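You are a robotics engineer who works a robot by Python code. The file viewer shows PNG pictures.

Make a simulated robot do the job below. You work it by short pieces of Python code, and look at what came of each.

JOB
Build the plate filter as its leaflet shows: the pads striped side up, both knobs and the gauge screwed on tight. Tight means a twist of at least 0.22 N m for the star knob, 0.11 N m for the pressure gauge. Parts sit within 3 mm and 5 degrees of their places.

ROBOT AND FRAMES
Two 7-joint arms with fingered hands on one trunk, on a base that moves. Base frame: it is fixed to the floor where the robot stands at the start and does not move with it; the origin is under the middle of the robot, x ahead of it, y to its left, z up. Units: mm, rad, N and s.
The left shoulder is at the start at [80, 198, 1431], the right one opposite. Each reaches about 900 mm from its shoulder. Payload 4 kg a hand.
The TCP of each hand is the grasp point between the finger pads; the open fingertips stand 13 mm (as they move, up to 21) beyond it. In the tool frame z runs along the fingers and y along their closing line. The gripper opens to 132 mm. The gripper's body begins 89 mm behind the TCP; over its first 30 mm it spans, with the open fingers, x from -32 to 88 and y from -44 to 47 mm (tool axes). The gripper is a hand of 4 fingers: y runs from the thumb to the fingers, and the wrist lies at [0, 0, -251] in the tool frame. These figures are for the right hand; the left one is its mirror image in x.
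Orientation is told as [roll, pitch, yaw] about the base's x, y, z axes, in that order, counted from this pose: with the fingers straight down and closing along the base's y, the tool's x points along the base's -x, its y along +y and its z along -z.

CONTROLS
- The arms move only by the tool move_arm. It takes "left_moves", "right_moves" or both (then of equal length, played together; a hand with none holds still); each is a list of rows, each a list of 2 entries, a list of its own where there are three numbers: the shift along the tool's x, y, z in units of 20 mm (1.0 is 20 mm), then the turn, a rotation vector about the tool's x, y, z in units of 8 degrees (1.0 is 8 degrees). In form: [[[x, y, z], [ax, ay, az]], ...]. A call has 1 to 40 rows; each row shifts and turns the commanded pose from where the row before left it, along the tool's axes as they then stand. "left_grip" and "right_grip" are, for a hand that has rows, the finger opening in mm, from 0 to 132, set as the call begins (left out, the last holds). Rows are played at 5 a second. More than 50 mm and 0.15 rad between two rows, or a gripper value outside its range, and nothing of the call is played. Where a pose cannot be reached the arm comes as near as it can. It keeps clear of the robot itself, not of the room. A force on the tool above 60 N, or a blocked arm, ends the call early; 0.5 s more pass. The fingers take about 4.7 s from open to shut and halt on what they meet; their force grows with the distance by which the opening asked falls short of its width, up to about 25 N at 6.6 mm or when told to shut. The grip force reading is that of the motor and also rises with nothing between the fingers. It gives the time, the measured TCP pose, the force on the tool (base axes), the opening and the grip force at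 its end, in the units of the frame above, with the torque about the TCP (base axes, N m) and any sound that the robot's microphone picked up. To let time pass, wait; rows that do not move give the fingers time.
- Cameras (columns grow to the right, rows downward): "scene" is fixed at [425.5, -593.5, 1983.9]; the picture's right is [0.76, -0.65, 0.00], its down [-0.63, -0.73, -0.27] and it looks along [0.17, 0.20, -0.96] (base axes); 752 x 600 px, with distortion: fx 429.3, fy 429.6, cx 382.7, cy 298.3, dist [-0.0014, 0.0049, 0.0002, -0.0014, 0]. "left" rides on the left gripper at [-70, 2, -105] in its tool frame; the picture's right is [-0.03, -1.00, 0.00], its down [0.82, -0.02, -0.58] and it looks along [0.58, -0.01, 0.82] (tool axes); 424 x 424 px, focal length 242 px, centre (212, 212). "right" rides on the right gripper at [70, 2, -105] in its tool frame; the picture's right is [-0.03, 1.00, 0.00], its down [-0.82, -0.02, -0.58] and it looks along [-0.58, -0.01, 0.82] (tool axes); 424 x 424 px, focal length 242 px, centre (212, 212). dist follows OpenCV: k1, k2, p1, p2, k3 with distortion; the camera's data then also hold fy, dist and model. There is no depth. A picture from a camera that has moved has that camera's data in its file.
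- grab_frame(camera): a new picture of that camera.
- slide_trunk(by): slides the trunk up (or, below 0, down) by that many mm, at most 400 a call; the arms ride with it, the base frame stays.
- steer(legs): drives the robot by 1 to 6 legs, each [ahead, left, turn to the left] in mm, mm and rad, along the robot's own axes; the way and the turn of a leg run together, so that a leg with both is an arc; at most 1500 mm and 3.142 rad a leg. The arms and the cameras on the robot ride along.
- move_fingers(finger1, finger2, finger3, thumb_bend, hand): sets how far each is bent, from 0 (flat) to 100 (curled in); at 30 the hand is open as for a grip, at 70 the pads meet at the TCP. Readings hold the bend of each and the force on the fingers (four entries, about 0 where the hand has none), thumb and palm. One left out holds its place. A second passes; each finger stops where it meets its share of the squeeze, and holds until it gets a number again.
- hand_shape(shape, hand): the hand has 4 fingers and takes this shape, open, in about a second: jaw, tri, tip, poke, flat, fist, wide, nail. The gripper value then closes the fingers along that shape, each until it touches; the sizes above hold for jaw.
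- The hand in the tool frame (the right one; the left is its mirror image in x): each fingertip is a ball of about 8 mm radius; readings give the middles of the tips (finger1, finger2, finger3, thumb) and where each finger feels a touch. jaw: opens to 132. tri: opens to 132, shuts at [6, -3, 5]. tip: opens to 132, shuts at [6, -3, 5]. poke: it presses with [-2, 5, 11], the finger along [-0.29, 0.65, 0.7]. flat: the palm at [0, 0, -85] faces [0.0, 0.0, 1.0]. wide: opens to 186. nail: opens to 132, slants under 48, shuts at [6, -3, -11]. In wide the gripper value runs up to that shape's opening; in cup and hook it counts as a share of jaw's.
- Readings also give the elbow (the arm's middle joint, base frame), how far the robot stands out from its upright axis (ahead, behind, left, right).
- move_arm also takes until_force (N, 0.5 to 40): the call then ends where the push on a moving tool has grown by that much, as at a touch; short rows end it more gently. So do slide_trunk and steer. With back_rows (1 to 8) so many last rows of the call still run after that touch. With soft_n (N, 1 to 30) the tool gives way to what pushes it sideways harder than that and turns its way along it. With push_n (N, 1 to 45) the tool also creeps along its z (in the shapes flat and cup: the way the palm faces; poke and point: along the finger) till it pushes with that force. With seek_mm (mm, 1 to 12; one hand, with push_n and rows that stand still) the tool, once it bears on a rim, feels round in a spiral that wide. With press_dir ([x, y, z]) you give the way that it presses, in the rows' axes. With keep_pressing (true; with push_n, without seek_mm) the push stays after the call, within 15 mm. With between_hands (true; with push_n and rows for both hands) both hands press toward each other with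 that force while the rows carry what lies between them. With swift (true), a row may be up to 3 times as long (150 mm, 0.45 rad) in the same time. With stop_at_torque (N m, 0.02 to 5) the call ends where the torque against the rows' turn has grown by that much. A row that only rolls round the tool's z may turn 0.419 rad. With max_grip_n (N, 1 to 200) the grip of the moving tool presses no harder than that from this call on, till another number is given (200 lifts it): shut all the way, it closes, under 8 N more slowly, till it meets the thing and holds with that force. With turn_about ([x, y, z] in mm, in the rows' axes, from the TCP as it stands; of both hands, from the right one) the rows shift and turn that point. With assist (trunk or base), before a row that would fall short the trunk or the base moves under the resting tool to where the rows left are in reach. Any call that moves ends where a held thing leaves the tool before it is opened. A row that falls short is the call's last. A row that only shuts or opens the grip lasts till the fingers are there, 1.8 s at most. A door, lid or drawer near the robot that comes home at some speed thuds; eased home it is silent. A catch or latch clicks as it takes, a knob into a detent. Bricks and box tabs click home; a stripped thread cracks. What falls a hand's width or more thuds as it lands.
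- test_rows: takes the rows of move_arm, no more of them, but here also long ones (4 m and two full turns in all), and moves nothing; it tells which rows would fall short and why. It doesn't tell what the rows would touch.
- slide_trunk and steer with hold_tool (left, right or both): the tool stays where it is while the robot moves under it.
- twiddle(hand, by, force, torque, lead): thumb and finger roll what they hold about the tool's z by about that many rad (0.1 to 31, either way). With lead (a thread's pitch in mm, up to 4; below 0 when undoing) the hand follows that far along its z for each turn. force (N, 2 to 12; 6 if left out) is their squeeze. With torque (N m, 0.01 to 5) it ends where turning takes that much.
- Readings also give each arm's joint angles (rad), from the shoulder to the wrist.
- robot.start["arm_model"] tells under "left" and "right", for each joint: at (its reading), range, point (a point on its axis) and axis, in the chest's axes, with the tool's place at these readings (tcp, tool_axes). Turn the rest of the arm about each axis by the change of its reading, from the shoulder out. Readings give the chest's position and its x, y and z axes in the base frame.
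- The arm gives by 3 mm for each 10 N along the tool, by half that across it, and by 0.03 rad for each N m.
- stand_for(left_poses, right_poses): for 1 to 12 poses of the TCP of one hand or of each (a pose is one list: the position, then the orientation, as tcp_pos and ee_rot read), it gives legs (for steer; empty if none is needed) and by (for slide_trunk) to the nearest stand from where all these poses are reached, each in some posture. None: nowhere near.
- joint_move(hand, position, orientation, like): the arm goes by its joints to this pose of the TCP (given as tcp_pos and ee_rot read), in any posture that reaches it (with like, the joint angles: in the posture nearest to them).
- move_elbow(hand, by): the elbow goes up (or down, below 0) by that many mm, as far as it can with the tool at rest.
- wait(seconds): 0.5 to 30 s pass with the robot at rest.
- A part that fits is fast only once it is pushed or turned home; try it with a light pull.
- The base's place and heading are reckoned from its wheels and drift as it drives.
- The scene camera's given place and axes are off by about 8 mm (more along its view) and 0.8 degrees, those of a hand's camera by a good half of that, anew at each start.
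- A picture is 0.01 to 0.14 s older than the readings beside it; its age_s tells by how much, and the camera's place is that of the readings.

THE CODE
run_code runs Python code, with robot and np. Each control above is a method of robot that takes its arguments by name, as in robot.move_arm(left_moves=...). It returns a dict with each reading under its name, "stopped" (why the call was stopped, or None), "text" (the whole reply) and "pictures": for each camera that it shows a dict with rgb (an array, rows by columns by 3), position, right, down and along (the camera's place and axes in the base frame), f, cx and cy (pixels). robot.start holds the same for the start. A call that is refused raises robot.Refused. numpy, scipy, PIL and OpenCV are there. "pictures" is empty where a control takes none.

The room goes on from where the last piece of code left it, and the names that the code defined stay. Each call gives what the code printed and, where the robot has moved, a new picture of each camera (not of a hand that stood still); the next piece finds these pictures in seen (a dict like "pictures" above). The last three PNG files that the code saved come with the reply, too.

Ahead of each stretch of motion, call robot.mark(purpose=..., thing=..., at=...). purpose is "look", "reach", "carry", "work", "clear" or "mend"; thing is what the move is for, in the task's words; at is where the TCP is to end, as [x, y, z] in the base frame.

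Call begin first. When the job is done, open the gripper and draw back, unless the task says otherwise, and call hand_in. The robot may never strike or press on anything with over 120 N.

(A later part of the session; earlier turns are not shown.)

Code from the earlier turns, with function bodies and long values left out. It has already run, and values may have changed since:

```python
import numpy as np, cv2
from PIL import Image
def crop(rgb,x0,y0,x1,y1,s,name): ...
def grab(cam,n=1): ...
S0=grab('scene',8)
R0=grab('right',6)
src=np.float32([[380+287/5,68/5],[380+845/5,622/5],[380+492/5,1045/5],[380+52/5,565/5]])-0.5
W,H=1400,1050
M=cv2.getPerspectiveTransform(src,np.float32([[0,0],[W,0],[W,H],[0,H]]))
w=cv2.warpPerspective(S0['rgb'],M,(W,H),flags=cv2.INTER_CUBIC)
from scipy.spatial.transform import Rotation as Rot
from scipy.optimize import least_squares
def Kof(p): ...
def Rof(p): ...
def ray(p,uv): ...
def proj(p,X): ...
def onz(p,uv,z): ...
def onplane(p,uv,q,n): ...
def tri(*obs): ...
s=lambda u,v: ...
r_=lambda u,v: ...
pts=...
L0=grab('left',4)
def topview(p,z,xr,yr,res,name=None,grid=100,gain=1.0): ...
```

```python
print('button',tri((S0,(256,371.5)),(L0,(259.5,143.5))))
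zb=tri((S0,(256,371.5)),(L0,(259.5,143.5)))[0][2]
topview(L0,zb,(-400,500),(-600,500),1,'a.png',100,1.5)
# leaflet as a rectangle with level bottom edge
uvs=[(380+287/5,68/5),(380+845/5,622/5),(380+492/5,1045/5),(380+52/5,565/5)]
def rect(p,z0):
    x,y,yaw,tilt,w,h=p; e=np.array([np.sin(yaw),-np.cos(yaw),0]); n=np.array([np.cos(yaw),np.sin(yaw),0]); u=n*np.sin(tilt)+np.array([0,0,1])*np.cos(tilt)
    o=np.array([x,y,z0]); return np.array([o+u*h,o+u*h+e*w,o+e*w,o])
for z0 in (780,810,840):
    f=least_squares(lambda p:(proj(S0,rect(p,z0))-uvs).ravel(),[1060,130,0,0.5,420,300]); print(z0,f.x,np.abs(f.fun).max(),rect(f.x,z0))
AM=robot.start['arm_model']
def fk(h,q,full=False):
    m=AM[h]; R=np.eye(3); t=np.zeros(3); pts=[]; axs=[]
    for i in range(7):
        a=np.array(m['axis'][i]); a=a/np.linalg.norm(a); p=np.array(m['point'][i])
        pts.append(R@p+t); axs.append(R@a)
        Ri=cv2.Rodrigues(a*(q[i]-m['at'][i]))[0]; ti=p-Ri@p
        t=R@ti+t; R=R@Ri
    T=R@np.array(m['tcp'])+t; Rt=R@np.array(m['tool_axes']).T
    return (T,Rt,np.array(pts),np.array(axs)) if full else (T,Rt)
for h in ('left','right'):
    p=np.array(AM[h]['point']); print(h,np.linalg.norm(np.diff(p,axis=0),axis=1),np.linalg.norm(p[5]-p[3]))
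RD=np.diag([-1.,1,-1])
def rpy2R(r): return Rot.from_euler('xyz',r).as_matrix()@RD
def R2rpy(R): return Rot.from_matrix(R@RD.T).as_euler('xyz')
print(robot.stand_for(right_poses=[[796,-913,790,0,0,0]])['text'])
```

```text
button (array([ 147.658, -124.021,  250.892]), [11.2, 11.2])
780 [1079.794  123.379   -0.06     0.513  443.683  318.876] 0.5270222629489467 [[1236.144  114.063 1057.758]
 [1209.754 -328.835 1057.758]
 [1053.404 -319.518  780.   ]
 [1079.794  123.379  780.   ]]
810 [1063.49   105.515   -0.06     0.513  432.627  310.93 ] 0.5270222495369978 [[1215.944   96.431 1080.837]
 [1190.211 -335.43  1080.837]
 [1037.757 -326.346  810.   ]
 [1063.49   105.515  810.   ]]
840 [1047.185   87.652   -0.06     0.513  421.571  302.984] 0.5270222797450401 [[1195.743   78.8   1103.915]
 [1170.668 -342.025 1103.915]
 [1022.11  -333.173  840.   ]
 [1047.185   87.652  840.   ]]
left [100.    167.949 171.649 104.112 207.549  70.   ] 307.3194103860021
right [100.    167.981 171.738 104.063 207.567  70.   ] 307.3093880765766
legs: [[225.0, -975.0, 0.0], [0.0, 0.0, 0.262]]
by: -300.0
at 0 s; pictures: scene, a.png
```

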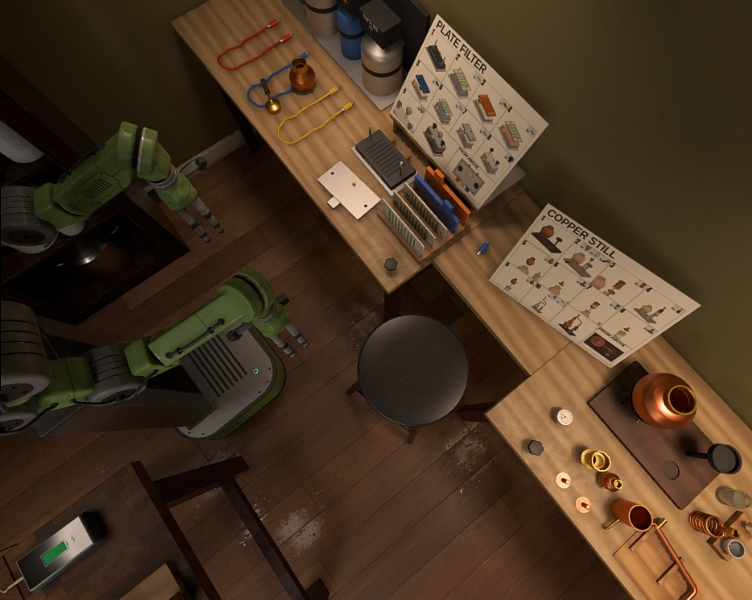

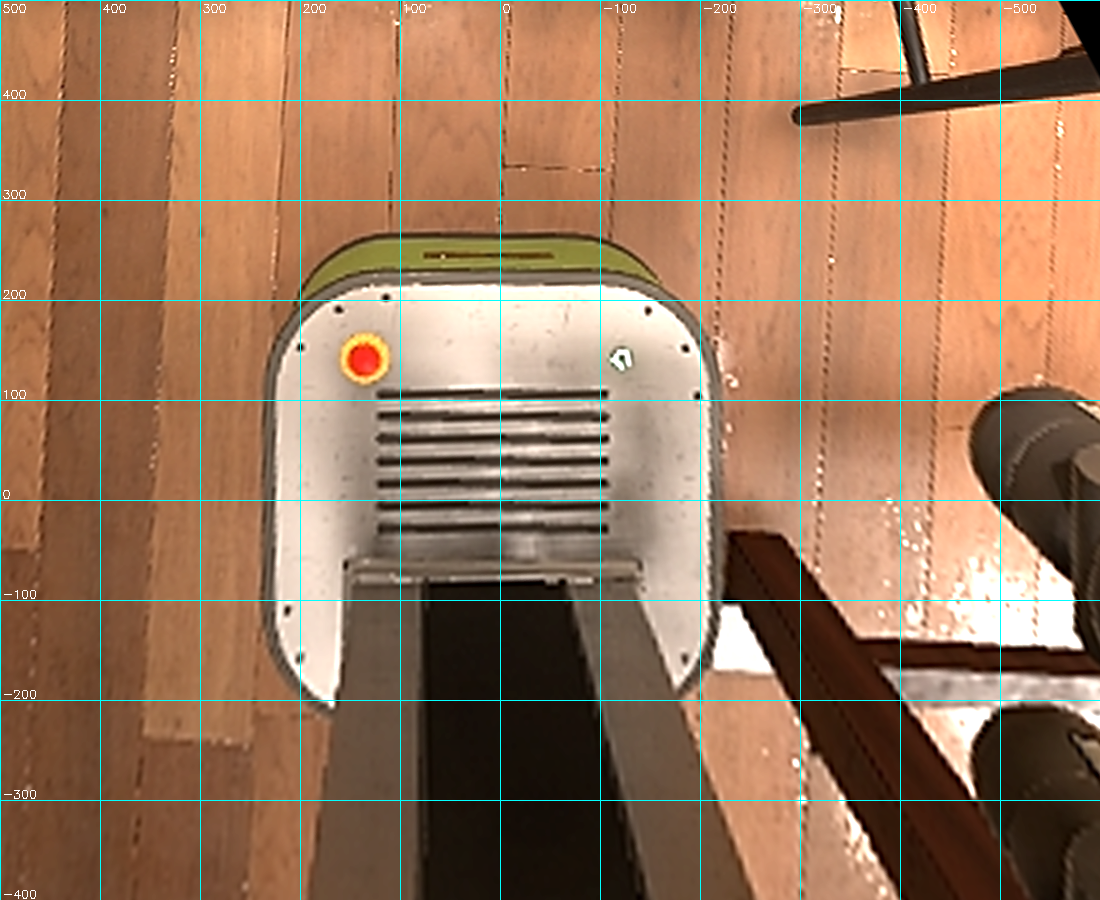

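```python
def ik(h,T,R,q0,it=60):
    lim=np.array(AM[h]['range']); q=np.array(q0,float); mid=lim.mean(1); hw=(lim[:,1]-lim[:,0])/2
    for k in range(it):
        t,r,pts,axs=fk(h,q,True)
        e=np.r_[(T-t)/300,cv2.Rodrigues(R@r.T)[0].ravel()]
        J=np.vstack([np.cross(axs,t-pts).T/300,axs.T])
        Ji=J.T@np.linalg.inv(J@J.T+1e-4*np.eye(6))
        g=-((q-mid)/hw)**7/hw*0.1
        dq=Ji@e+(np.eye(7)-Ji@J)@g
        n=np.abs(dq).max()
        if n>0.3: dq*=0.3/n
        q=np.clip(q+dq,lim[:,0],lim[:,1])
        if np.linalg.norm(e)<5e-4 and k>2: break
    t,r=fk(h,q); return q,np.linalg.norm(T-t),np.linalg.norm(cv2.Rodrigues(R@r.T)[0])
def Rz(a): return Rot.from_euler('z',a).as_matrix()
def Ry(a): return Rot.from_euler('y',a).as_matrix()
def Rx(a): return Rot.from_euler('x',a).as_matrix()
def frame(z,y):
    z=np.array(z,float);z/=np.linalg.norm(z);y=np.array(y,float);y-=z*(y@z);y/=np.linalg.norm(y);return np.stack([np.cross(y,z),y,z],1)
from scipy.spatial.transform import Slerp
def simpath(h,stand,poses,q0,n=10,verbose=True):
    C=np.array([stand[0],stand[1],stand[3]]);Rc=Rz(stand[2]); q=np.array(q0,float)
    t,r=fk(h,q); prev=(Rc@t+C,Rc@r)
    for nm,T,R in poses:
        sl=Slerp([0,1],Rot.from_matrix([prev[1],R])); me=mr=0; m6=9
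        for a in np.linspace(0,1,n+1)[1:]:
            q,e,er=ik(h,Rc.T@(prev[0]*(1-a)+np.array(T)*a-C),Rc.T@sl(a).as_matrix(),q); me=max(me,e);mr=max(mr,er); m6=min(m6,abs(q[5]))
        prev=(np.array(T,float),R); el=Rc@fk(h,q,True)[2][3]+C
        if verbose: print(f'{nm:10s}',q.round(2),'err',round(me,1),round(mr,3),'min6',round(m6,2),'elbow',el.round())
    return q
B=Rz(-0.05)
X_,Y_,Z_=np.eye(3)
for st in [(430,-90,0,1230),(430,-90,0,1130),(380,-40,0,1200)]:
  for sg in (1,-1):
    print(st,'pick y=',sg)
    Rp=B@frame(-Z_,sg*X_)
    q=simpath('right',st,[('pick',(820,-220,845),Rp),('up',(820,-220,980),Rp)],AM['right']['at'])
    simpath('right',st,[('same',(910,17,870),B@frame(X_,sg*Z_)),('low',(910,17,815),B@frame(X_,sg*Z_))],q)
    for d in (1,-1):
        simpath('right',st,[('mid',(880,-100,960),B@Ry(-np.pi/4)@Rz(d*np.pi/2)@frame(-Z_,sg*X_)),('flip',(910,17,870),B@frame(X_,-sg*Z_))],q)
    simpath('right',st,[('orange',(993,-220,860),Rp),('up',(993,-220,990),Rp)],q)
```

```text
(430, -90, 0, 1230) pick y= 1
pick       [-0.21 -0.64  1.3   1.39  1.85  2.85  2.11] err 0.0 0.0 min6 2.63 elbow [ 540. -280.  985.]
up         [ 0.1   0.91 -0.17  2.33 -2.86  2.86 -3.  ] err 417.8 2.781 min6 2.86 elbow [ 780. -315. 1029.]
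same       [-0.43  0.48 -0.1   2.57 -2.86  2.86 -3.  ] err 366.6 2.175 min6 2.86 elbow [ 667. -214.  939.]
low        [-0.41  0.36 -0.11  2.57 -2.86  2.86 -3.  ] err 390.0 2.242 min6 2.86 elbow [ 635. -233.  920.]
mid        [-0.44  1.83 -0.11  0.4  -2.86  2.86 -3.  ] err 498.9 2.574 min6 2.86 elbow [ 800. -148. 1335.]
flip       [-0.12  2.16 -0.45  0.03 -2.49  2.86 -3.  ] err 705.5 3.117 min6 1.49 elbow [ 806. -250. 1384.]
mid        [ 0.09 -0.24  0.37  2.57 -2.86  2.86 -2.68] err 244.6 1.477 min6 2.86 elbow [ 526. -289.  905.]
flip       [-1.13 -0.38  0.9   0.91 -1.23 -1.4  -1.03] err 361.8 1.428 min6 0.6 elbow [ 531. -239.  947.]
orange     [ 0.11  1.52 -0.21  0.44 -2.86  2.86 -3.  ] err 369.1 1.68 min6 2.86 elbow [ 846. -325. 1213.]
up         [ 0.1   1.7  -0.22  0.48 -2.86  2.86 -3.  ] err 378.6 1.766 min6 2.86 elbow [ 843. -322. 1274.]
(430, -90, 0, 1230) pick y= -1
pick       [-0.21 -0.76  1.5   1.24  2.07  2.61 -0.81] err 0.0 0.0 min6 2.57 elbow [ 532. -282. 1009.]
up         [ 0.07 -1.15  1.66  0.03  1.09  2.86 -2.67] err 538.7 2.172 min6 2.67 elbow [ 468. -284. 1033.]
same       [ 1.87 -1.15 -0.45  1.87 -2.57  1.91 -3.  ] err 549.1 2.969 min6 1.91 elbow [ 603.   21. 1132.]
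low        [ 1.87 -1.15 -0.34  1.59 -2.54  1.87 -3.  ] err 95.4 0.653 min6 1.87 elbow [ 602.   17. 1113.]
mid        [-0.79 -0.36  0.79  1.97  1.78  2.23 -1.83] err 152.6 1.041 min6 2.23 elbow [ 540. -256.  936.]
flip       [-1.13 -0.18  0.42  1.31  1.17  1.39 -1.95] err 0.0 0 min6 1.39 elbow [ 528. -246.  911.]
mid        [-0.4   1.36 -0.23  1.77 -2.86  2.86 -3.  ] err 669.2 3.017 min6 2.62 elbow [ 813. -157. 1156.]
flip       [-0.43  0.49 -0.1   2.57 -2.86  2.86 -3.  ] err 438.6 2.175 min6 2.86 elbow [ 668. -214.  940.]
orange     [ 0.28  0.16 -0.08  2.57 -2.86  2.86 -1.96] err 487.1 2.655 min6 2.74 elbow [ 582. -308.  900.]
up         [ 0.24  0.35  0.04  2.57 -2.86  2.86 -2.17] err 307.8 2.306 min6 2.86 elbow [ 659. -324.  931.]
(430, -90, 0, 1130) pick y= 1
pick       [-0.16 -1.15  1.66  1.02  1.47  2.86  1.53] err 264.7 0.774 min6 2.67 elbow [ 469. -294.  933.]
up         [ 0.09  1.32 -0.19  2.46 -2.86  2.86 -3.  ] err 531.5 2.129 min6 2.86 elbow [ 837. -317. 1049.]
same       [-0.47  0.75 -0.1   2.57 -2.86  2.86 -3.  ] err 342.0 2.047 min6 2.86 elbow [ 727. -176.  896.]
low        [-0.45  0.6  -0.1   2.57 -2.86  2.86 -3.  ] err 352.7 2.118 min6 2.86 elbow [ 695. -197.  861.]
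mid        [-0.43  1.91 -0.23  0.84 -2.86  2.86 -3.  ] err 460.5 2.342 min6 2.86 elbow [ 801. -153. 1239.]
flip       [-0.17  2.16 -0.45  0.03 -1.41  1.94 -3.  ] err 621.7 3.033 min6 1.49 elbow [ 804. -236. 1284.]
mid        [ 0.05  0.06  0.37  2.57 -2.86  2.86 -2.81] err 193.4 1.553 min6 2.86 elbow [ 622. -293.  825.]
flip       [-1.13 -0.53  1.16  1.05 -1.12 -1.4  -1.3 ] err 367.2 1.515 min6 0.67 elbow [ 527. -248.  871.]
orange     [ 0.08  1.32 -0.21  1.22 -2.86  2.86 -3.  ] err 313.1 1.298 min6 2.86 elbow [ 837. -314. 1047.]
up         [ 0.1   1.7  -0.09  0.62 -2.86  2.86 -3.  ] err 346.7 1.533 min6 2.86 elbow [ 840. -319. 1195.]
(430, -90, 0, 1130) pick y= -1
pick       [-0.16 -1.15  1.66  1.02  1.48  2.86 -1.6 ] err 263.1 0.763 min6 2.62 elbow [ 469. -294.  933.]
up         [ 0.25  0.48  0.35  2.57 -2.86  2.86 -2.51] err 531.6 2.801 min6 2.52 elbow [ 727. -343.  894.]
same       [-1.13 -0.23  0.55  1.54 -1.05 -1.41 -1.48] err 10.7 0.08 min6 0.38 elbow [ 529. -244.  819.]
low        [-1.13 -0.2   0.46  1.44 -1.12 -1.4  -1.31] err 0.0 0 min6 1.4 elbow [ 527. -248.  812.]
mid        [ 0.05  0.06  0.37  2.57 -2.86  2.86 -2.81] err 193.4 1.553 min6 2.86 elbow [ 622. -293.  825.]
flip       [-0.47  0.75 -0.1   2.57 -2.86  2.86 -3.  ] err 341.5 2.048 min6 2.86 elbow [ 727. -176.  896.]
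mid        [-0.42  1.79 -0.23  1.09 -2.86  2.86 -3.  ] err 442.8 2.257 min6 2.86 elbow [ 811. -151. 1203.]
flip       [-0.47  0.76 -0.1   2.57 -2.86  2.86 -3.  ] err 506.5 2.478 min6 2.86 elbow [ 727. -175.  897.]
orange     [ 0.25  0.3   0.02  2.57 -2.86  2.86 -2.11] err 273.1 2.213 min6 2.86 elbow [ 639. -320.  821.]
up         [ 0.2   0.55  0.11  2.57 -2.86  2.86 -2.44] err 268.4 2.701 min6 2.86 elbow [ 725. -332.  878.]
(380, -40, 0, 1200) pick y= 1
pick       [-0.05 -0.51  1.46  1.11  1.85  2.85  1.95] err 0.0 0.0 min6 2.64 elbow [ 534. -234.  985.]
up         [ 0.22  1.07 -0.2   2.16 -2.86  2.86 -3.  ] err 568.7 2.086 min6 2.86 elbow [ 750. -301. 1038.]
same       [-0.28  0.52 -0.11  2.57 -2.86  2.86 -3.  ] err 355.3 2.075 min6 2.86 elbow [ 635. -186.  915.]
low        [-0.26  0.4  -0.11  2.57 -2.86  2.86 -3.  ] err 377.9 2.147 min6 2.86 elbow [ 602. -198.  895.]
mid        [-0.3   1.92 -0.24  0.32 -2.86  2.86 -3.  ] err 457.5 2.74 min6 2.86 elbow [ 765. -142. 1312.]
flip       [ 0.07  2.16 -0.45  0.03 -2.45  2.17 -3.  ] err 658.2 3.016 min6 1.58 elbow [ 758. -258. 1354.]
mid        [ 0.2  -0.06  0.29  2.57 -2.86  2.86 -2.8 ] err 240.7 1.406 min6 2.86 elbow [ 520. -250.  877.]
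flip       [-0.93 -0.58  1.21  0.81 -1.34 -1.15 -1.1 ] err 309.5 1.184 min6 0.48 elbow [ 480. -209.  945.]
orange     [ 0.19  1.62 -0.24  0.34 -2.86  2.86 -3.  ] err 360.8 1.733 min6 2.86 elbow [ 792. -301. 1212.]
up         [ 0.18  1.89 -0.24  0.17 -2.86  2.86 -3.  ] err 369.4 1.809 min6 2.86 elbow [ 778. -295. 1301.]
(380, -40, 0, 1200) pick y= -1
pick       [-0.05 -0.57  1.58  1.    2.    2.69 -1.04] err 0.0 0.0 min6 2.59 elbow [ 529. -234.  999.]
up         [ 0.44  0.19  0.25  2.57 -2.86  2.86 -2.3 ] err 569.1 2.333 min6 2.76 elbow [ 582. -295.  899.]
same       [-0.93 -0.42  0.82  1.18 -1.26 -1.15 -1.26] err 63.6 0.164 min6 0.16 elbow [ 476. -214.  906.]
low        [-0.93 -0.33  0.68  1.07 -1.35 -1.15 -1.08] err 0.0 0 min6 1.15 elbow [ 481. -208.  896.]
mid        [ 0.2  -0.06  0.29  2.57 -2.86  2.86 -2.8 ] err 240.7 1.406 min6 2.86 elbow [ 520. -250.  877.]
flip       [-0.93 -0.6   1.66  0.03 -1.52 -1.24 -3.  ] err 407.5 1.636 min6 0.68 elbow [ 500. -182. 1011.]
mid        [-0.3   1.89 -0.23  0.4  -2.86  2.86 -3.  ] err 458.2 2.707 min6 2.86 elbow [ 768. -142. 1304.]
flip       [-0.28  0.52 -0.11  2.57 -2.86  2.86 -3.  ] err 511.2 2.647 min6 2.86 elbow [ 636. -186.  916.]
orange     [ 0.34  0.32 -0.13  2.52 -2.86  2.86 -2.1 ] err 323.1 2.057 min6 2.86 elbow [ 572. -278.  883.]
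up         [ 0.31  0.48 -0.01  2.57 -2.86  2.86 -2.36] err 323.8 2.436 min6 2.86 elbow [ 634. -293.  917.]
at 0 s; pictures: none, as the robot has not moved
```

```python
def rod(a,t): return cv2.Rodrigues(np.array(a,float)*t)[0]
def wrap(a): return (a+np.pi)%(2*np.pi)-np.pi
def sp1(a,p,q):
    p=p-a*(a@p);q=q-a*(a@q);return np.arctan2(a@np.cross(p,q),p@q)
class Arm:
    def __init__(s,h):
        m=AM[h]; s.h=h; s.at=np.array(m['at']); s.lim=np.array(m['range']); s.P=np.array(m['point']); A=np.array(m['axis']); s.A=A/np.linalg.norm(A,axis=1)[:,None]
        s.Rt=np.array(m['tool_axes']).T; s.S=s.P[1]; d=s.P[5]-s.S; s.az=np.arctan2(d[1],d[0]); e=np.array([np.cos(s.az),np.sin(s.az),0])
        pl=lambda v:np.array([v@e,v[2]])
        s.l=[pl(s.P[2]-s.P[1]),pl(s.P[3]-s.P[2]),pl(s.P[5]-s.P[3])]; s.L=[np.linalg.norm(v) for v in s.l]; s.a0=[np.arctan2(v[1],v[0]) for v in s.l]
    def sols(s,T,R,margin=0.0,phis=np.radians(np.arange(-100,70,3))):
        W=T-R[:,2]*251.3; d=W-s.S; az=np.arctan2(d[1],d[0]); r=np.hypot(d[0],d[1]); out=[]
        q1=s.at[0]+wrap(az-s.az)*np.sign(s.A[0][2])
        if abs(q1)>s.lim[0,1]-margin: return out
        for ph in phis:
            E=np.array([r,d[2]])-s.L[2]*np.array([np.cos(ph),np.sin(ph)]); D=np.linalg.norm(E); c=(D*D-s.L[0]**2-s.L[1]**2)/(2*s.L[0]*s.L[1])
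            if abs(c)>1: continue
            for sg in (1,-1):
                b=sg*np.arccos(c); a1=np.arctan2(E[1],E[0])-np.arctan2(s.L[1]*np.sin(b),s.L[0]+s.L[1]*np.cos(b)); a2=a1+b
                d1=wrap(a1-s.a0[0]-1)+1; d2=wrap(b-(s.a0[1]-s.a0[0])); d3=wrap(ph-s.a0[2]-d1-d2)
                q=np.r_[q1,s.at[1]+d1,s.at[2]+d2,s.at[3]+d3]
                if (q<s.lim[:4,0]+margin).any() or (q>s.lim[:4,1]-margin).any(): continue
                R4=rod(s.A[0],q1-s.at[0])@rod(s.A[1],d1+d2+d3); M=R4.T@R@s.Rt.T
                a5,a6,a7=s.A[4:]; v=M@a7; cd=v@a5
                c0=(a5@a6)*(a6@a7); amp=(a5@a7-c0)/np.cos(s.at[5]); c6=(cd-c0)/amp
                if abs(c6)>1: continue
                for s6 in (1,-1):
                    q6=s6*np.arccos(c6); R6=rod(a6,q6-s.at[5]); t5=sp1(a5,R6@a7,v); R7=(rod(a5,t5)@R6).T@M
                    p=np.cross(a7,a6); t7=sp1(a7,p,R7@p)
                    qq=np.r_[q,wrap(s.at[4]+t5),q6,wrap(s.at[6]+t7)]
                    if (np.abs(qq[4:])>s.lim[4:,1]-margin).any(): continue
                    out.append((ph,qq))
        return out
ARM={h:Arm(h) for h in ('left','right')}
def toch(st,T,R):
    Rc=Rz(st[2]); return Rc.T@(np.array(T,float)-[st[0],st[1],st[3]]),Rc.T@R
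def rep(h,st,nm,T,R,margin=0.03):
    so=[x for x in ARM[h].sols(*toch(st,T,R),margin) if x[1][5]>0]
    if not so: print(f'  {nm:12s} none'); return
    print(f'  {nm:12s} phi {np.degrees(so[0][0]):.0f}..{np.degrees(so[-1][0]):.0f}',so[0][1].round(2),so[-1][1].round(2))
so=ARM['right'].sols(*fk('right',AM['right']['at'])); print(len(so),[np.linalg.norm(fk('right',x[1])[0]-AM['right']['tcp']).round(1) for x in so],np.abs(fk('right',so[1][1])[1]-ARM['right'].Rt).max())
for st in [(440,-90,0,1330),(440,-90,0,1280),(440,-90,0,1230)]:
    print(st)
    for sg in (1,-1):
        Rp=B@frame(-Z_,sg*X_)
        rep('right',st,'pad pick',(820,-220,845),Rp);rep('right',st,'pad up',(820,-220,900),Rp)
        rep('right',st,'or pick',(993,-220,850),Rp);rep('right',st,'or up',(993,-220,910),Rp)
        rep('right',st,'place hi',(910,17,870),B@frame(X_,sg*Z_));rep('right',st,'place lo',(910,17,810),B@frame(X_,sg*Z_))
    rep('right',st,'knobL',(953,97,870),RD);rep('right',st,'knobR',(948,-63,870),RD);rep('right',st,'gauge',(975,17,870),RD)
    rep('right',st,'knob1',(732,-270,780),RD);rep('right',st,'knob2',(682,-917,780),RD);rep('right',st,'gauge0',(796,-913,780),RD)
for z in (1200,1150,1100,1050):
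    st=(480,-110,0,z);print(st);rep('right',st,'knob2',(682,-917,780),RD);rep('right',st,'gauge0',(796,-913,780),RD)
```

```text
10 [np.float64(0.1), np.float64(0.1), np.float64(0.1), np.float64(0.1), np.float64(0.1), np.float64(0.1), np.float64(0.1), np.float64(0.1), np.float64(0.1), np.float64(0.1)] 2.1644486994105332e-05
(440, -90, 0, 1330)
  pad pick     phi -4..20 [-0.22 -0.9   1.58  0.94  2.49  1.98  2.76] [-0.22  0.07 -0.23  2.2   1.93  2.77  2.19]
  pad up       phi 8..20 [-0.22 -0.85  1.51  1.17  2.3   2.31  2.56] [-0.22 -0.51  0.94  1.61  1.93  2.77  2.19]
  or pick      phi -10..11 [-0.14  0.03  1.28  0.2   2.57  1.83  2.75] [-0.14  0.65 -0.41  1.64  2.23  2.4   2.42]
  or up        phi -4..20 [-0.14  0.01  1.47  0.14  2.49  1.98  2.68] [-0.14  0.42  0.16  1.46  1.93  2.77  2.12]
  place hi     phi -43..-25 [-1.15 -0.17  1.01  0.1   0.9   1.52 -1.35] [-1.15  0.08  0.03  1.14  1.03  1.45 -1.65]
  place lo     phi -52..-43 [-1.15  0.16  0.48  0.13  0.84  1.57 -1.21] [-1.15  0.18  0.17  0.59  0.9   1.52 -1.35]
  pad pick     phi -4..20 [-0.22 -0.9   1.58  0.94  2.49  1.98 -0.38] [-0.22  0.07 -0.23  2.2   1.93  2.77 -0.95]
  pad up       phi 8..20 [-0.22 -0.85  1.51  1.17  2.3   2.31 -0.58] [-0.22 -0.51  0.94  1.61  1.93  2.77 -0.95]
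  or pick      phi -10..11 [-0.14  0.03  1.28  0.2   2.57  1.83 -0.39] [-0.14  0.65 -0.41  1.64  2.23  2.4  -0.72]
  or up        phi -4..20 [-0.14  0.01  1.47  0.14  2.49  1.98 -0.46] [-0.14  0.42  0.16  1.46  1.93  2.77 -1.03]
  place hi     phi -43..-25 [-1.15 -0.17  1.01  0.1   0.9   1.52  1.8 ] [-1.15  0.08  0.03  1.14  1.03  1.45  1.5 ]
  place lo     phi -52..-43 [-1.15  0.16  0.48  0.13  0.84  1.57  1.93] [-1.15  0.18  0.17  0.59  0.9   1.52  1.8 ]
  knobL        phi -13..-4 [-0.72  0.71  0.58  0.17  2.6   1.76  1.75] [-0.72  0.75  0.23  0.64  2.49  1.98  1.64]
  knobR        phi -10..14 [-0.48  0.06  1.37  0.08  2.57  1.83  1.47] [-0.48  0.64 -0.33  1.62  2.15  2.51  1.06]
  gauge        phi -10..5 [-0.59  0.46  0.87  0.18  2.57  1.83  1.58] [-0.59  0.89 -0.4   1.28  2.35  2.22  1.37]
  knob1        phi -10..5 [-0.08 -1.05  1.18  1.39  2.57  1.83  1.07] [-0.08 -0.19 -0.38  2.35  2.35  2.22  0.86]
  knob2        none
  gauge0       none
(440, -90, 0, 1280)
  pad pick     phi 5..20 [-0.22 -0.9   1.59  1.09  2.35  2.22  2.62] [-0.22 -0.49  0.89  1.64  1.93  2.77  2.19]
  pad up       phi 17..20 [-0.22 -0.81  1.53  1.27  2.06  2.63  2.32] [-0.22 -0.73  1.4   1.37  1.93  2.77  2.19]
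  or pick      phi -4..17 [-0.14  0.01  1.41  0.2   2.49  1.98  2.68] [-0.14  0.32  0.35  1.32  2.06  2.63  2.25]
  or up        phi 2..20 [-0.14  0.03  1.56  0.14  2.4   2.14  2.59] [-0.14  0.17  0.84  1.03  1.93  2.77  2.12]
  place hi     phi -37..-16 [-1.15 -0.35  1.3   0.09  0.95  1.49 -1.44] [-1.15 -0.09  0.28  1.22  1.1   1.43 -1.81]
  place lo     phi -43..-28 [-1.15 -0.13  0.91  0.16  0.9   1.52 -1.35] [-1.15  0.05  0.14  1.01  1.01  1.46 -1.59]
  pad pick     phi 5..20 [-0.22 -0.9   1.59  1.09  2.35  2.22 -0.52] [-0.22 -0.49  0.89  1.64  1.93  2.77 -0.95]
  pad up       phi 17..20 [-0.22 -0.81  1.53  1.27  2.06  2.63 -0.82] [-0.22 -0.73  1.4   1.37  1.93  2.77 -0.95]
  or pick      phi -4..17 [-0.14  0.01  1.41  0.2   2.49  1.98 -0.46] [-0.14  0.32  0.35  1.32  2.06  2.63 -0.9 ]
  or up        phi 2..20 [-0.14  0.03  1.56  0.14  2.4   2.14 -0.55] [-0.14  0.17  0.84  1.03  1.93  2.77 -1.03]
  place hi     phi -37..-16 [-1.15 -0.35  1.3   0.09  0.95  1.49  1.7 ] [-1.15 -0.09  0.28  1.22  1.1   1.43  1.34]
  place lo     phi -43..-28 [-1.15 -0.13  0.91  0.16  0.9   1.52  1.8 ] [-1.15  0.05  0.14  1.01  1.01  1.46  1.55]
  knobL        phi -7..5 [-0.72  0.66  0.76  0.14  2.53  1.9   1.68] [-0.72  0.74  0.25  0.79  2.35  2.22  1.51]
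  knobR        phi -4..20 [-0.48  0.05  1.48  0.08  2.49  1.98  1.4 ] [-0.48  0.38  0.3   1.36  1.93  2.77  0.84]
  gauge        phi -4..11 [-0.59  0.43  1.01  0.17  2.49  1.98  1.51] [-0.59  0.59  0.29  1.    2.23  2.4   1.25]
  knob1        phi -1..14 [-0.08 -1.07  1.18  1.56  2.45  2.06  0.96] [-0.08 -0.44  0.15  2.22  2.15  2.51  0.66]
  knob2        none
  gauge0       none
(440, -90, 0, 1230)
  pad pick     phi 14..20 [-0.22 -0.87  1.61  1.2   2.15  2.51  2.42] [-0.22 -0.71  1.36  1.39  1.93  2.77  2.19]
  pad up       none
  or pick      phi 2..20 [-0.14  0.02  1.51  0.2   2.4   2.14  2.59] [-0.14  0.2   0.74  1.09  1.93  2.77  2.12]
  or up        phi 8..20 [-0.14  0.07  1.62  0.14  2.3   2.31  2.49] [-0.14  0.11  1.2   0.72  1.93  2.77  2.12]
  place hi     phi -31..-7 [-1.15 -0.5   1.53  0.11  0.99  1.47 -1.54] [-1.15 -0.17  0.37  1.36  1.16  1.42 -1.97]
  place lo     phi -37..-16 [-1.15 -0.32  1.22  0.14  0.95  1.49 -1.44] [-1.15  0.19 -0.29  1.51  1.1   1.43 -1.81]
  pad pick     phi 14..20 [-0.22 -0.87  1.61  1.2   2.15  2.51 -0.72] [-0.22 -0.71  1.36  1.39  1.93  2.77 -0.95]
  pad up       none
  or pick      phi 2..20 [-0.14  0.02  1.51  0.2   2.4   2.14 -0.55] [-0.14  0.2   0.74  1.09  1.93  2.77 -1.03]
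  or up        phi 8..20 [-0.14  0.07  1.62  0.14  2.3   2.31 -0.66] [-0.14  0.11  1.2   0.72  1.93  2.77 -1.03]
  place hi     phi -31..-7 [-1.15 -0.5   1.53  0.11  0.99  1.47  1.6 ] [-1.15 -0.17  0.37  1.36  1.16  1.42  1.17]
  place lo     phi -37..-16 [-1.15 -0.32  1.22  0.14  0.95  1.49  1.7 ] [-1.15  0.19 -0.29  1.51  1.1   1.43  1.34]
  knobL        phi -1..14 [-0.72  0.66  0.87  0.14  2.45  2.06  1.6 ] [-0.72  0.85  0.08  1.01  2.15  2.51  1.31]
  knobR        phi 2..20 [-0.48  0.07  1.57  0.08  2.4   2.14  1.31] [-0.48  0.19  0.88  0.97  1.93  2.77  0.84]
  gauge        phi 2..20 [-0.59  0.45  1.1   0.18  2.4   2.14  1.42] [-0.59  0.74  0.06  1.23  1.93  2.77  0.94]
  knob1        phi 8..20 [-0.08 -1.08  1.21  1.7   2.3   2.31  0.8 ] [-0.08 -0.64  0.59  2.1   1.93  2.77  0.43]
  knob2        none
  gauge0       none
(480, -110, 0, 1200)
  knob2        phi -19..-13 [ 1.37  1.3  -0.07  0.13  2.66  1.62 -0.28] [ 1.37  1.37 -0.41  0.5   2.6   1.76 -0.34]
  gauge0       none
(480, -110, 0, 1150)
  knob2        phi -10..-1 [ 1.37  1.08  0.35  0.08  2.56  1.83 -0.38] [ 1.37  1.05  0.12  0.49  2.45  2.06 -0.49]
  gauge0       none
(480, -110, 0, 1100)
  knob2        phi -4..8 [ 1.37  1.07  0.48  0.06  2.49  1.98 -0.45] [ 1.37  1.11  0.04  0.68  2.29  2.31 -0.65]
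  gauge0       none
(480, -110, 0, 1050)
  knob2        phi 2..14 [ 1.37  1.1   0.53  0.09  2.4   2.14 -0.54] [ 1.37  1.17  0.02  0.74  2.15  2.51 -0.79]
  gauge0       none
at 0 s; pictures: none, as the robot has not moved
```

```python
def show(p,box,s,name,pts=(),lines=(),gain=1.0,gamma=1.0):
    x0,y0,x1,y1=box; im=np.array(Image.fromarray(p['rgb']).crop(box).resize((int((x1-x0)*s),int((y1-y0)*s)),Image.BICUBIC))
    im=np.ascontiguousarray(np.clip(255*(im/255.*gain)**gamma,0,255).astype(np.uint8))
    f=lambda uv:(int(round((uv[0]-x0)*s*16-8)),int(round((uv[1]-y0)*s*16-8)))
    for X in pts:
        cv2.circle(im,f(proj(p,X)[0]),40,(255,0,255),-1,cv2.LINE_AA,4)
    for Ls in lines:
        Ls=np.array(Ls,float)
        if ((Ls-p['position'])@p['along']).min()<5: continue
        uv=proj(p,Ls)
        for a,b in zip(uv[:-1],uv[1:]): cv2.line(im,f(a),f(b),(0,255,255),1,cv2.LINE_AA,4)
    if name: Image.fromarray(im).save(name)
    return im
def circ(c,r,R=np.eye(3),n=25): return np.array([np.array(c)+R@np.array([r*np.cos(a),r*np.sin(a),0]) for a in np.linspace(0,2*np.pi,n)])
T=np.array(robot.start['right_tcp_pos'])
show(S0,(180,250,320,370),7,'a.png',pts=[T,T+[0,0,89],T+[0,0,181],T+[0,0,251],R0['position']]+[T+RD@np.array(t) for t in robot.start['right_fingertips']],lines=[circ(T+[0,0,251],50)],gamma=0.6)
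T=np.array(robot.start['left_tcp_pos'])
show(S0,(100,115,240,255),7,'b.png',pts=[T,T+[0,0,89],T+[0,0,181],T+[0,0,251],L0['position']]+[T+RD@np.array(t) for t in robot.start['left_fingertips']],lines=[circ(T+[0,0,251],50)],gamma=0.6)
```

```text
at 0 s; pictures: a.png, b.png
```

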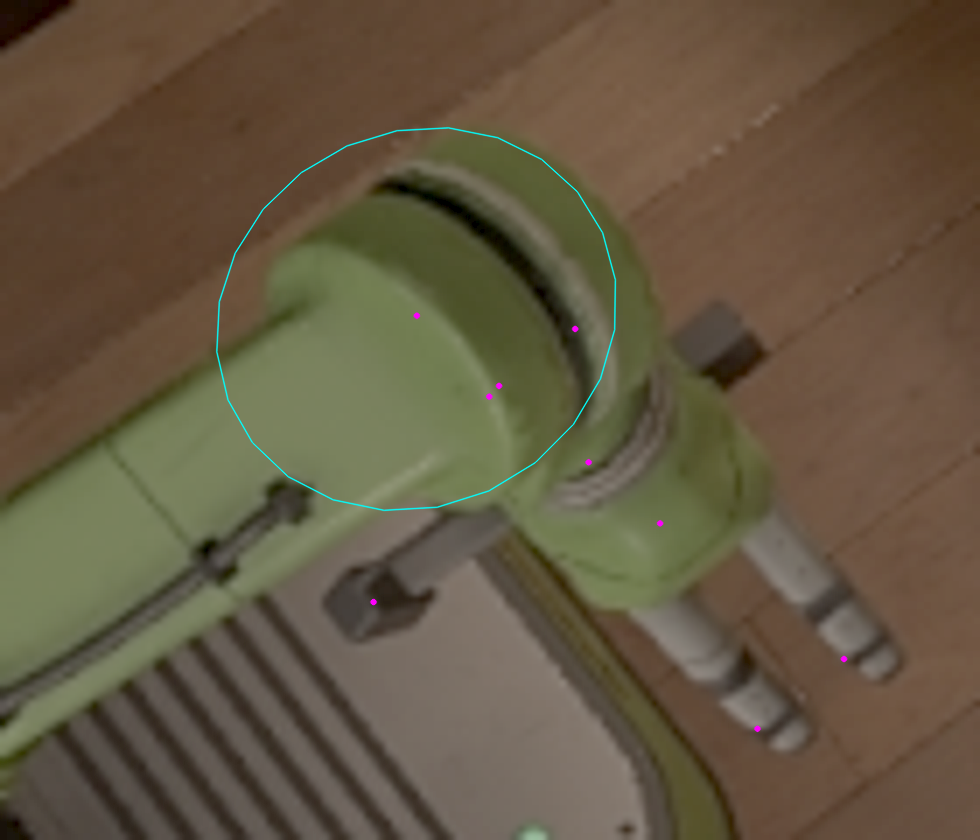

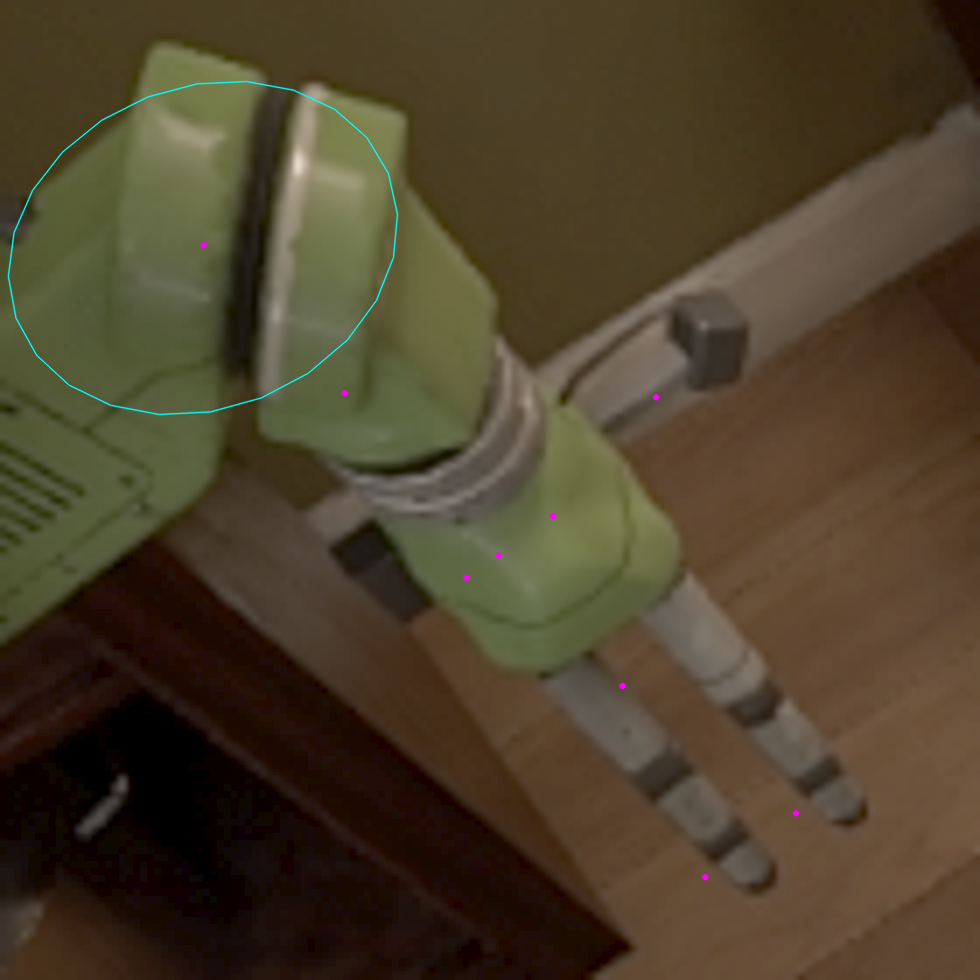

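```python
LOG=[]; last=dict(robot.start)
def upd(r,pr=('right',)):
    global last
    last={**last,**r}
    print('t',r.get('time_s'),'stopped:',r.get('stopped'))
    for h in pr:
        print(' ',h,'pos',r[h+'_tcp_pos'],'rot',r[h+'_ee_rot'],'F',r[h+'_wrist_force'],'M',r[h+'_torque'],'gap',r[h+'_finger_gap'],'gf',r[h+'_finger_force'],'ff',r[h+'_finger forces'],'q',r[h+'_joint angles'])
    for l in r['text'].split('\n'):
        if not (l.startswith(('left_','right_','time_s','stands out','chest axes','trunk travel','robot x'))): print('  ',l)
    return r
def pose(h): return np.array(last[h+'_tcp_pos'],float),rpy2R(last[h+'_ee_rot'])
PIC={}
def snap(name,cams=('left','right','scene'),n=4):
    for c in cams:
        p=grab(c,n); p['cam']=c
        if c!='scene': p['T'],p['R']=pose(c)
        p['st']={k:v for k,v in last.items() if k not in('pictures','text','arm_model')}
        PIC[c[0].upper()+name]=p
robot.mark(purpose='reach',thing='filter pad',at=[826,-382,1007])
r=upd(robot.steer(legs=[[455,-108,0]]),('left','right')); print(r['text'])
snap('1')
```

```text
t 4.3 stopped: None
  left pos [839.8, -37.5, 1048.3] rot [0.0, 0.004, 0.001] F [0.0, -0.6, -0.3] M [-0.02, 0.01, -0.02] gap 132.0 gf 0.1 ff [0.1, 0.0, 0.0, 0.0, 0.0, 0.0] q [-0.407, -0.607, 1.325, 1.333, 1.876, 2.829, -2.431]
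  right pos [826.7, -376.7, 1004.8] rot [0.002, 0.004, 0.0] F [0.8, 0.1, -0.3] M [0.0, -0.01, 0.01] gap 132.0 gf 0.0 ff [0.0, 0.0, 0.0, 0.1, 0.0, 0.0] q [0.251, -0.684, 1.171, 1.494, 2.059, 2.621, 0.237]
   chest position: [457.7, -104.0, 1431.6]
time_s: 4.3
left_tcp_pos: [839.8, -37.5, 1048.3]
left_ee_rot: [0.0, 0.004, 0.001]
left_wrist_force: [0.0, -0.6, -0.3]
left_torque: [-0.02, 0.01, -0.02]
left_finger_gap: 132.0
left_finger_force: 0.1
left_shape: jaw
left_bend: [30.0, 30.0, 30.0, 30.0]
left_finger forces: [0.1, 0.0, 0.0, 0.0, 0.0, 0.0]
left_fingertips: [[-18.1, 74.0, 5.3], [18.0, 73.1, 4.9], [19.1, -73.8, 5.1], [-17.5, -74.5, 5.0]]
left_joint angles: [-0.407, -0.607, 1.325, 1.333, 1.876, 2.829, -2.431]
left_elbow: [573.7, 78.0, 1189.9]
right_tcp_pos: [826.7, -376.7, 1004.8]
right_ee_rot: [0.002, 0.004, 0.0]
right_wrist_force: [0.8, 0.1, -0.3]
right_torque: [0.0, -0.01, 0.01]
right_finger_gap: 132.0
right_finger_force: 0.0
right_shape: jaw
right_bend: [30.0, 30.0, 30.0, 30.0]
right_finger forces: [0.0, 0.0, 0.0, 0.1, 0.0, 0.0]
right_fingertips: [[17.5, 74.0, 4.7], [-18.5, 74.3, 5.0], [-18.0, -74.3, 5.3], [17.5, -74.1, 4.8]]
right_joint angles: [0.251, -0.684, 1.171, 1.494, 2.059, 2.621, 0.237]
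right_elbow: [538.2, -304.2, 1169.8]
trunk travel left (down, up): [-840.0, 0.0]
robot x, y, heading: [455.3, -103.7, -0.002]
stands out: [479.0, 275.0, 309.0, 355.0]
chest position: [457.7, -104.0, 1431.6]
chest axes: [[1.0, -0.0007, -0.0021], [0.0007, 1.0, 0.0006], [0.0021, -0.0006, 1.0]]
at 4 s; pictures: scene, right, left
```

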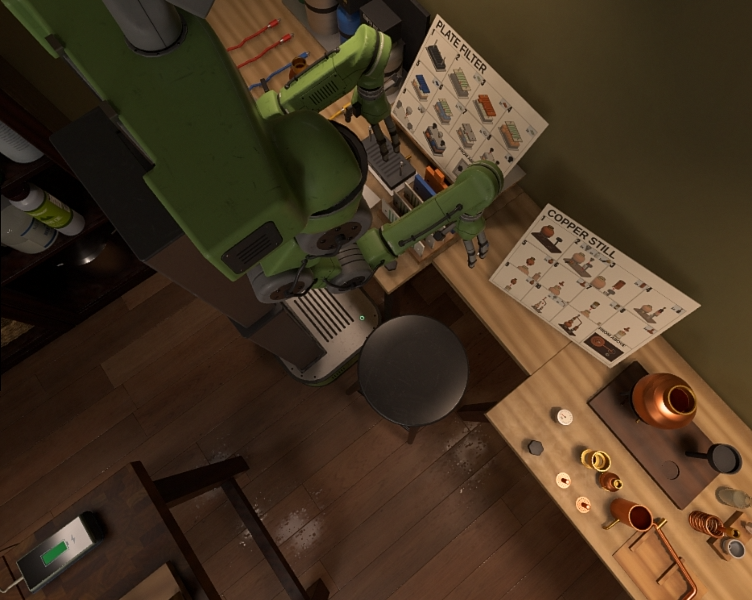

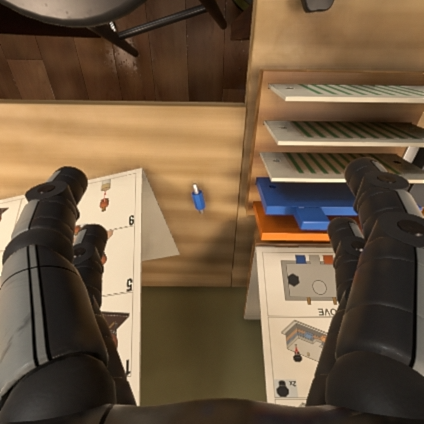

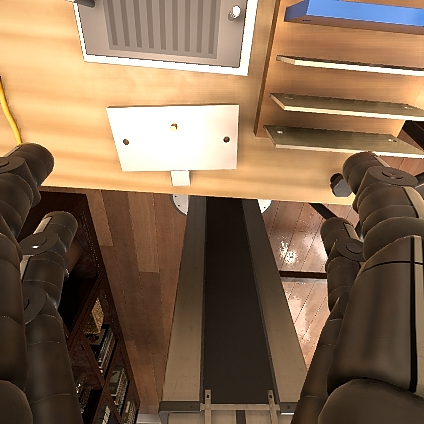

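```python
show(PIC['L1'],(240,0,424,210),5,'a.png')
show(PIC['L1'],(60,0,270,200),5,'b.png')
show(PIC['R1'],(240,0,424,410),3.5,'c.png')
```

```text
at 4 s; pictures: a.png, b.png, c.png
```

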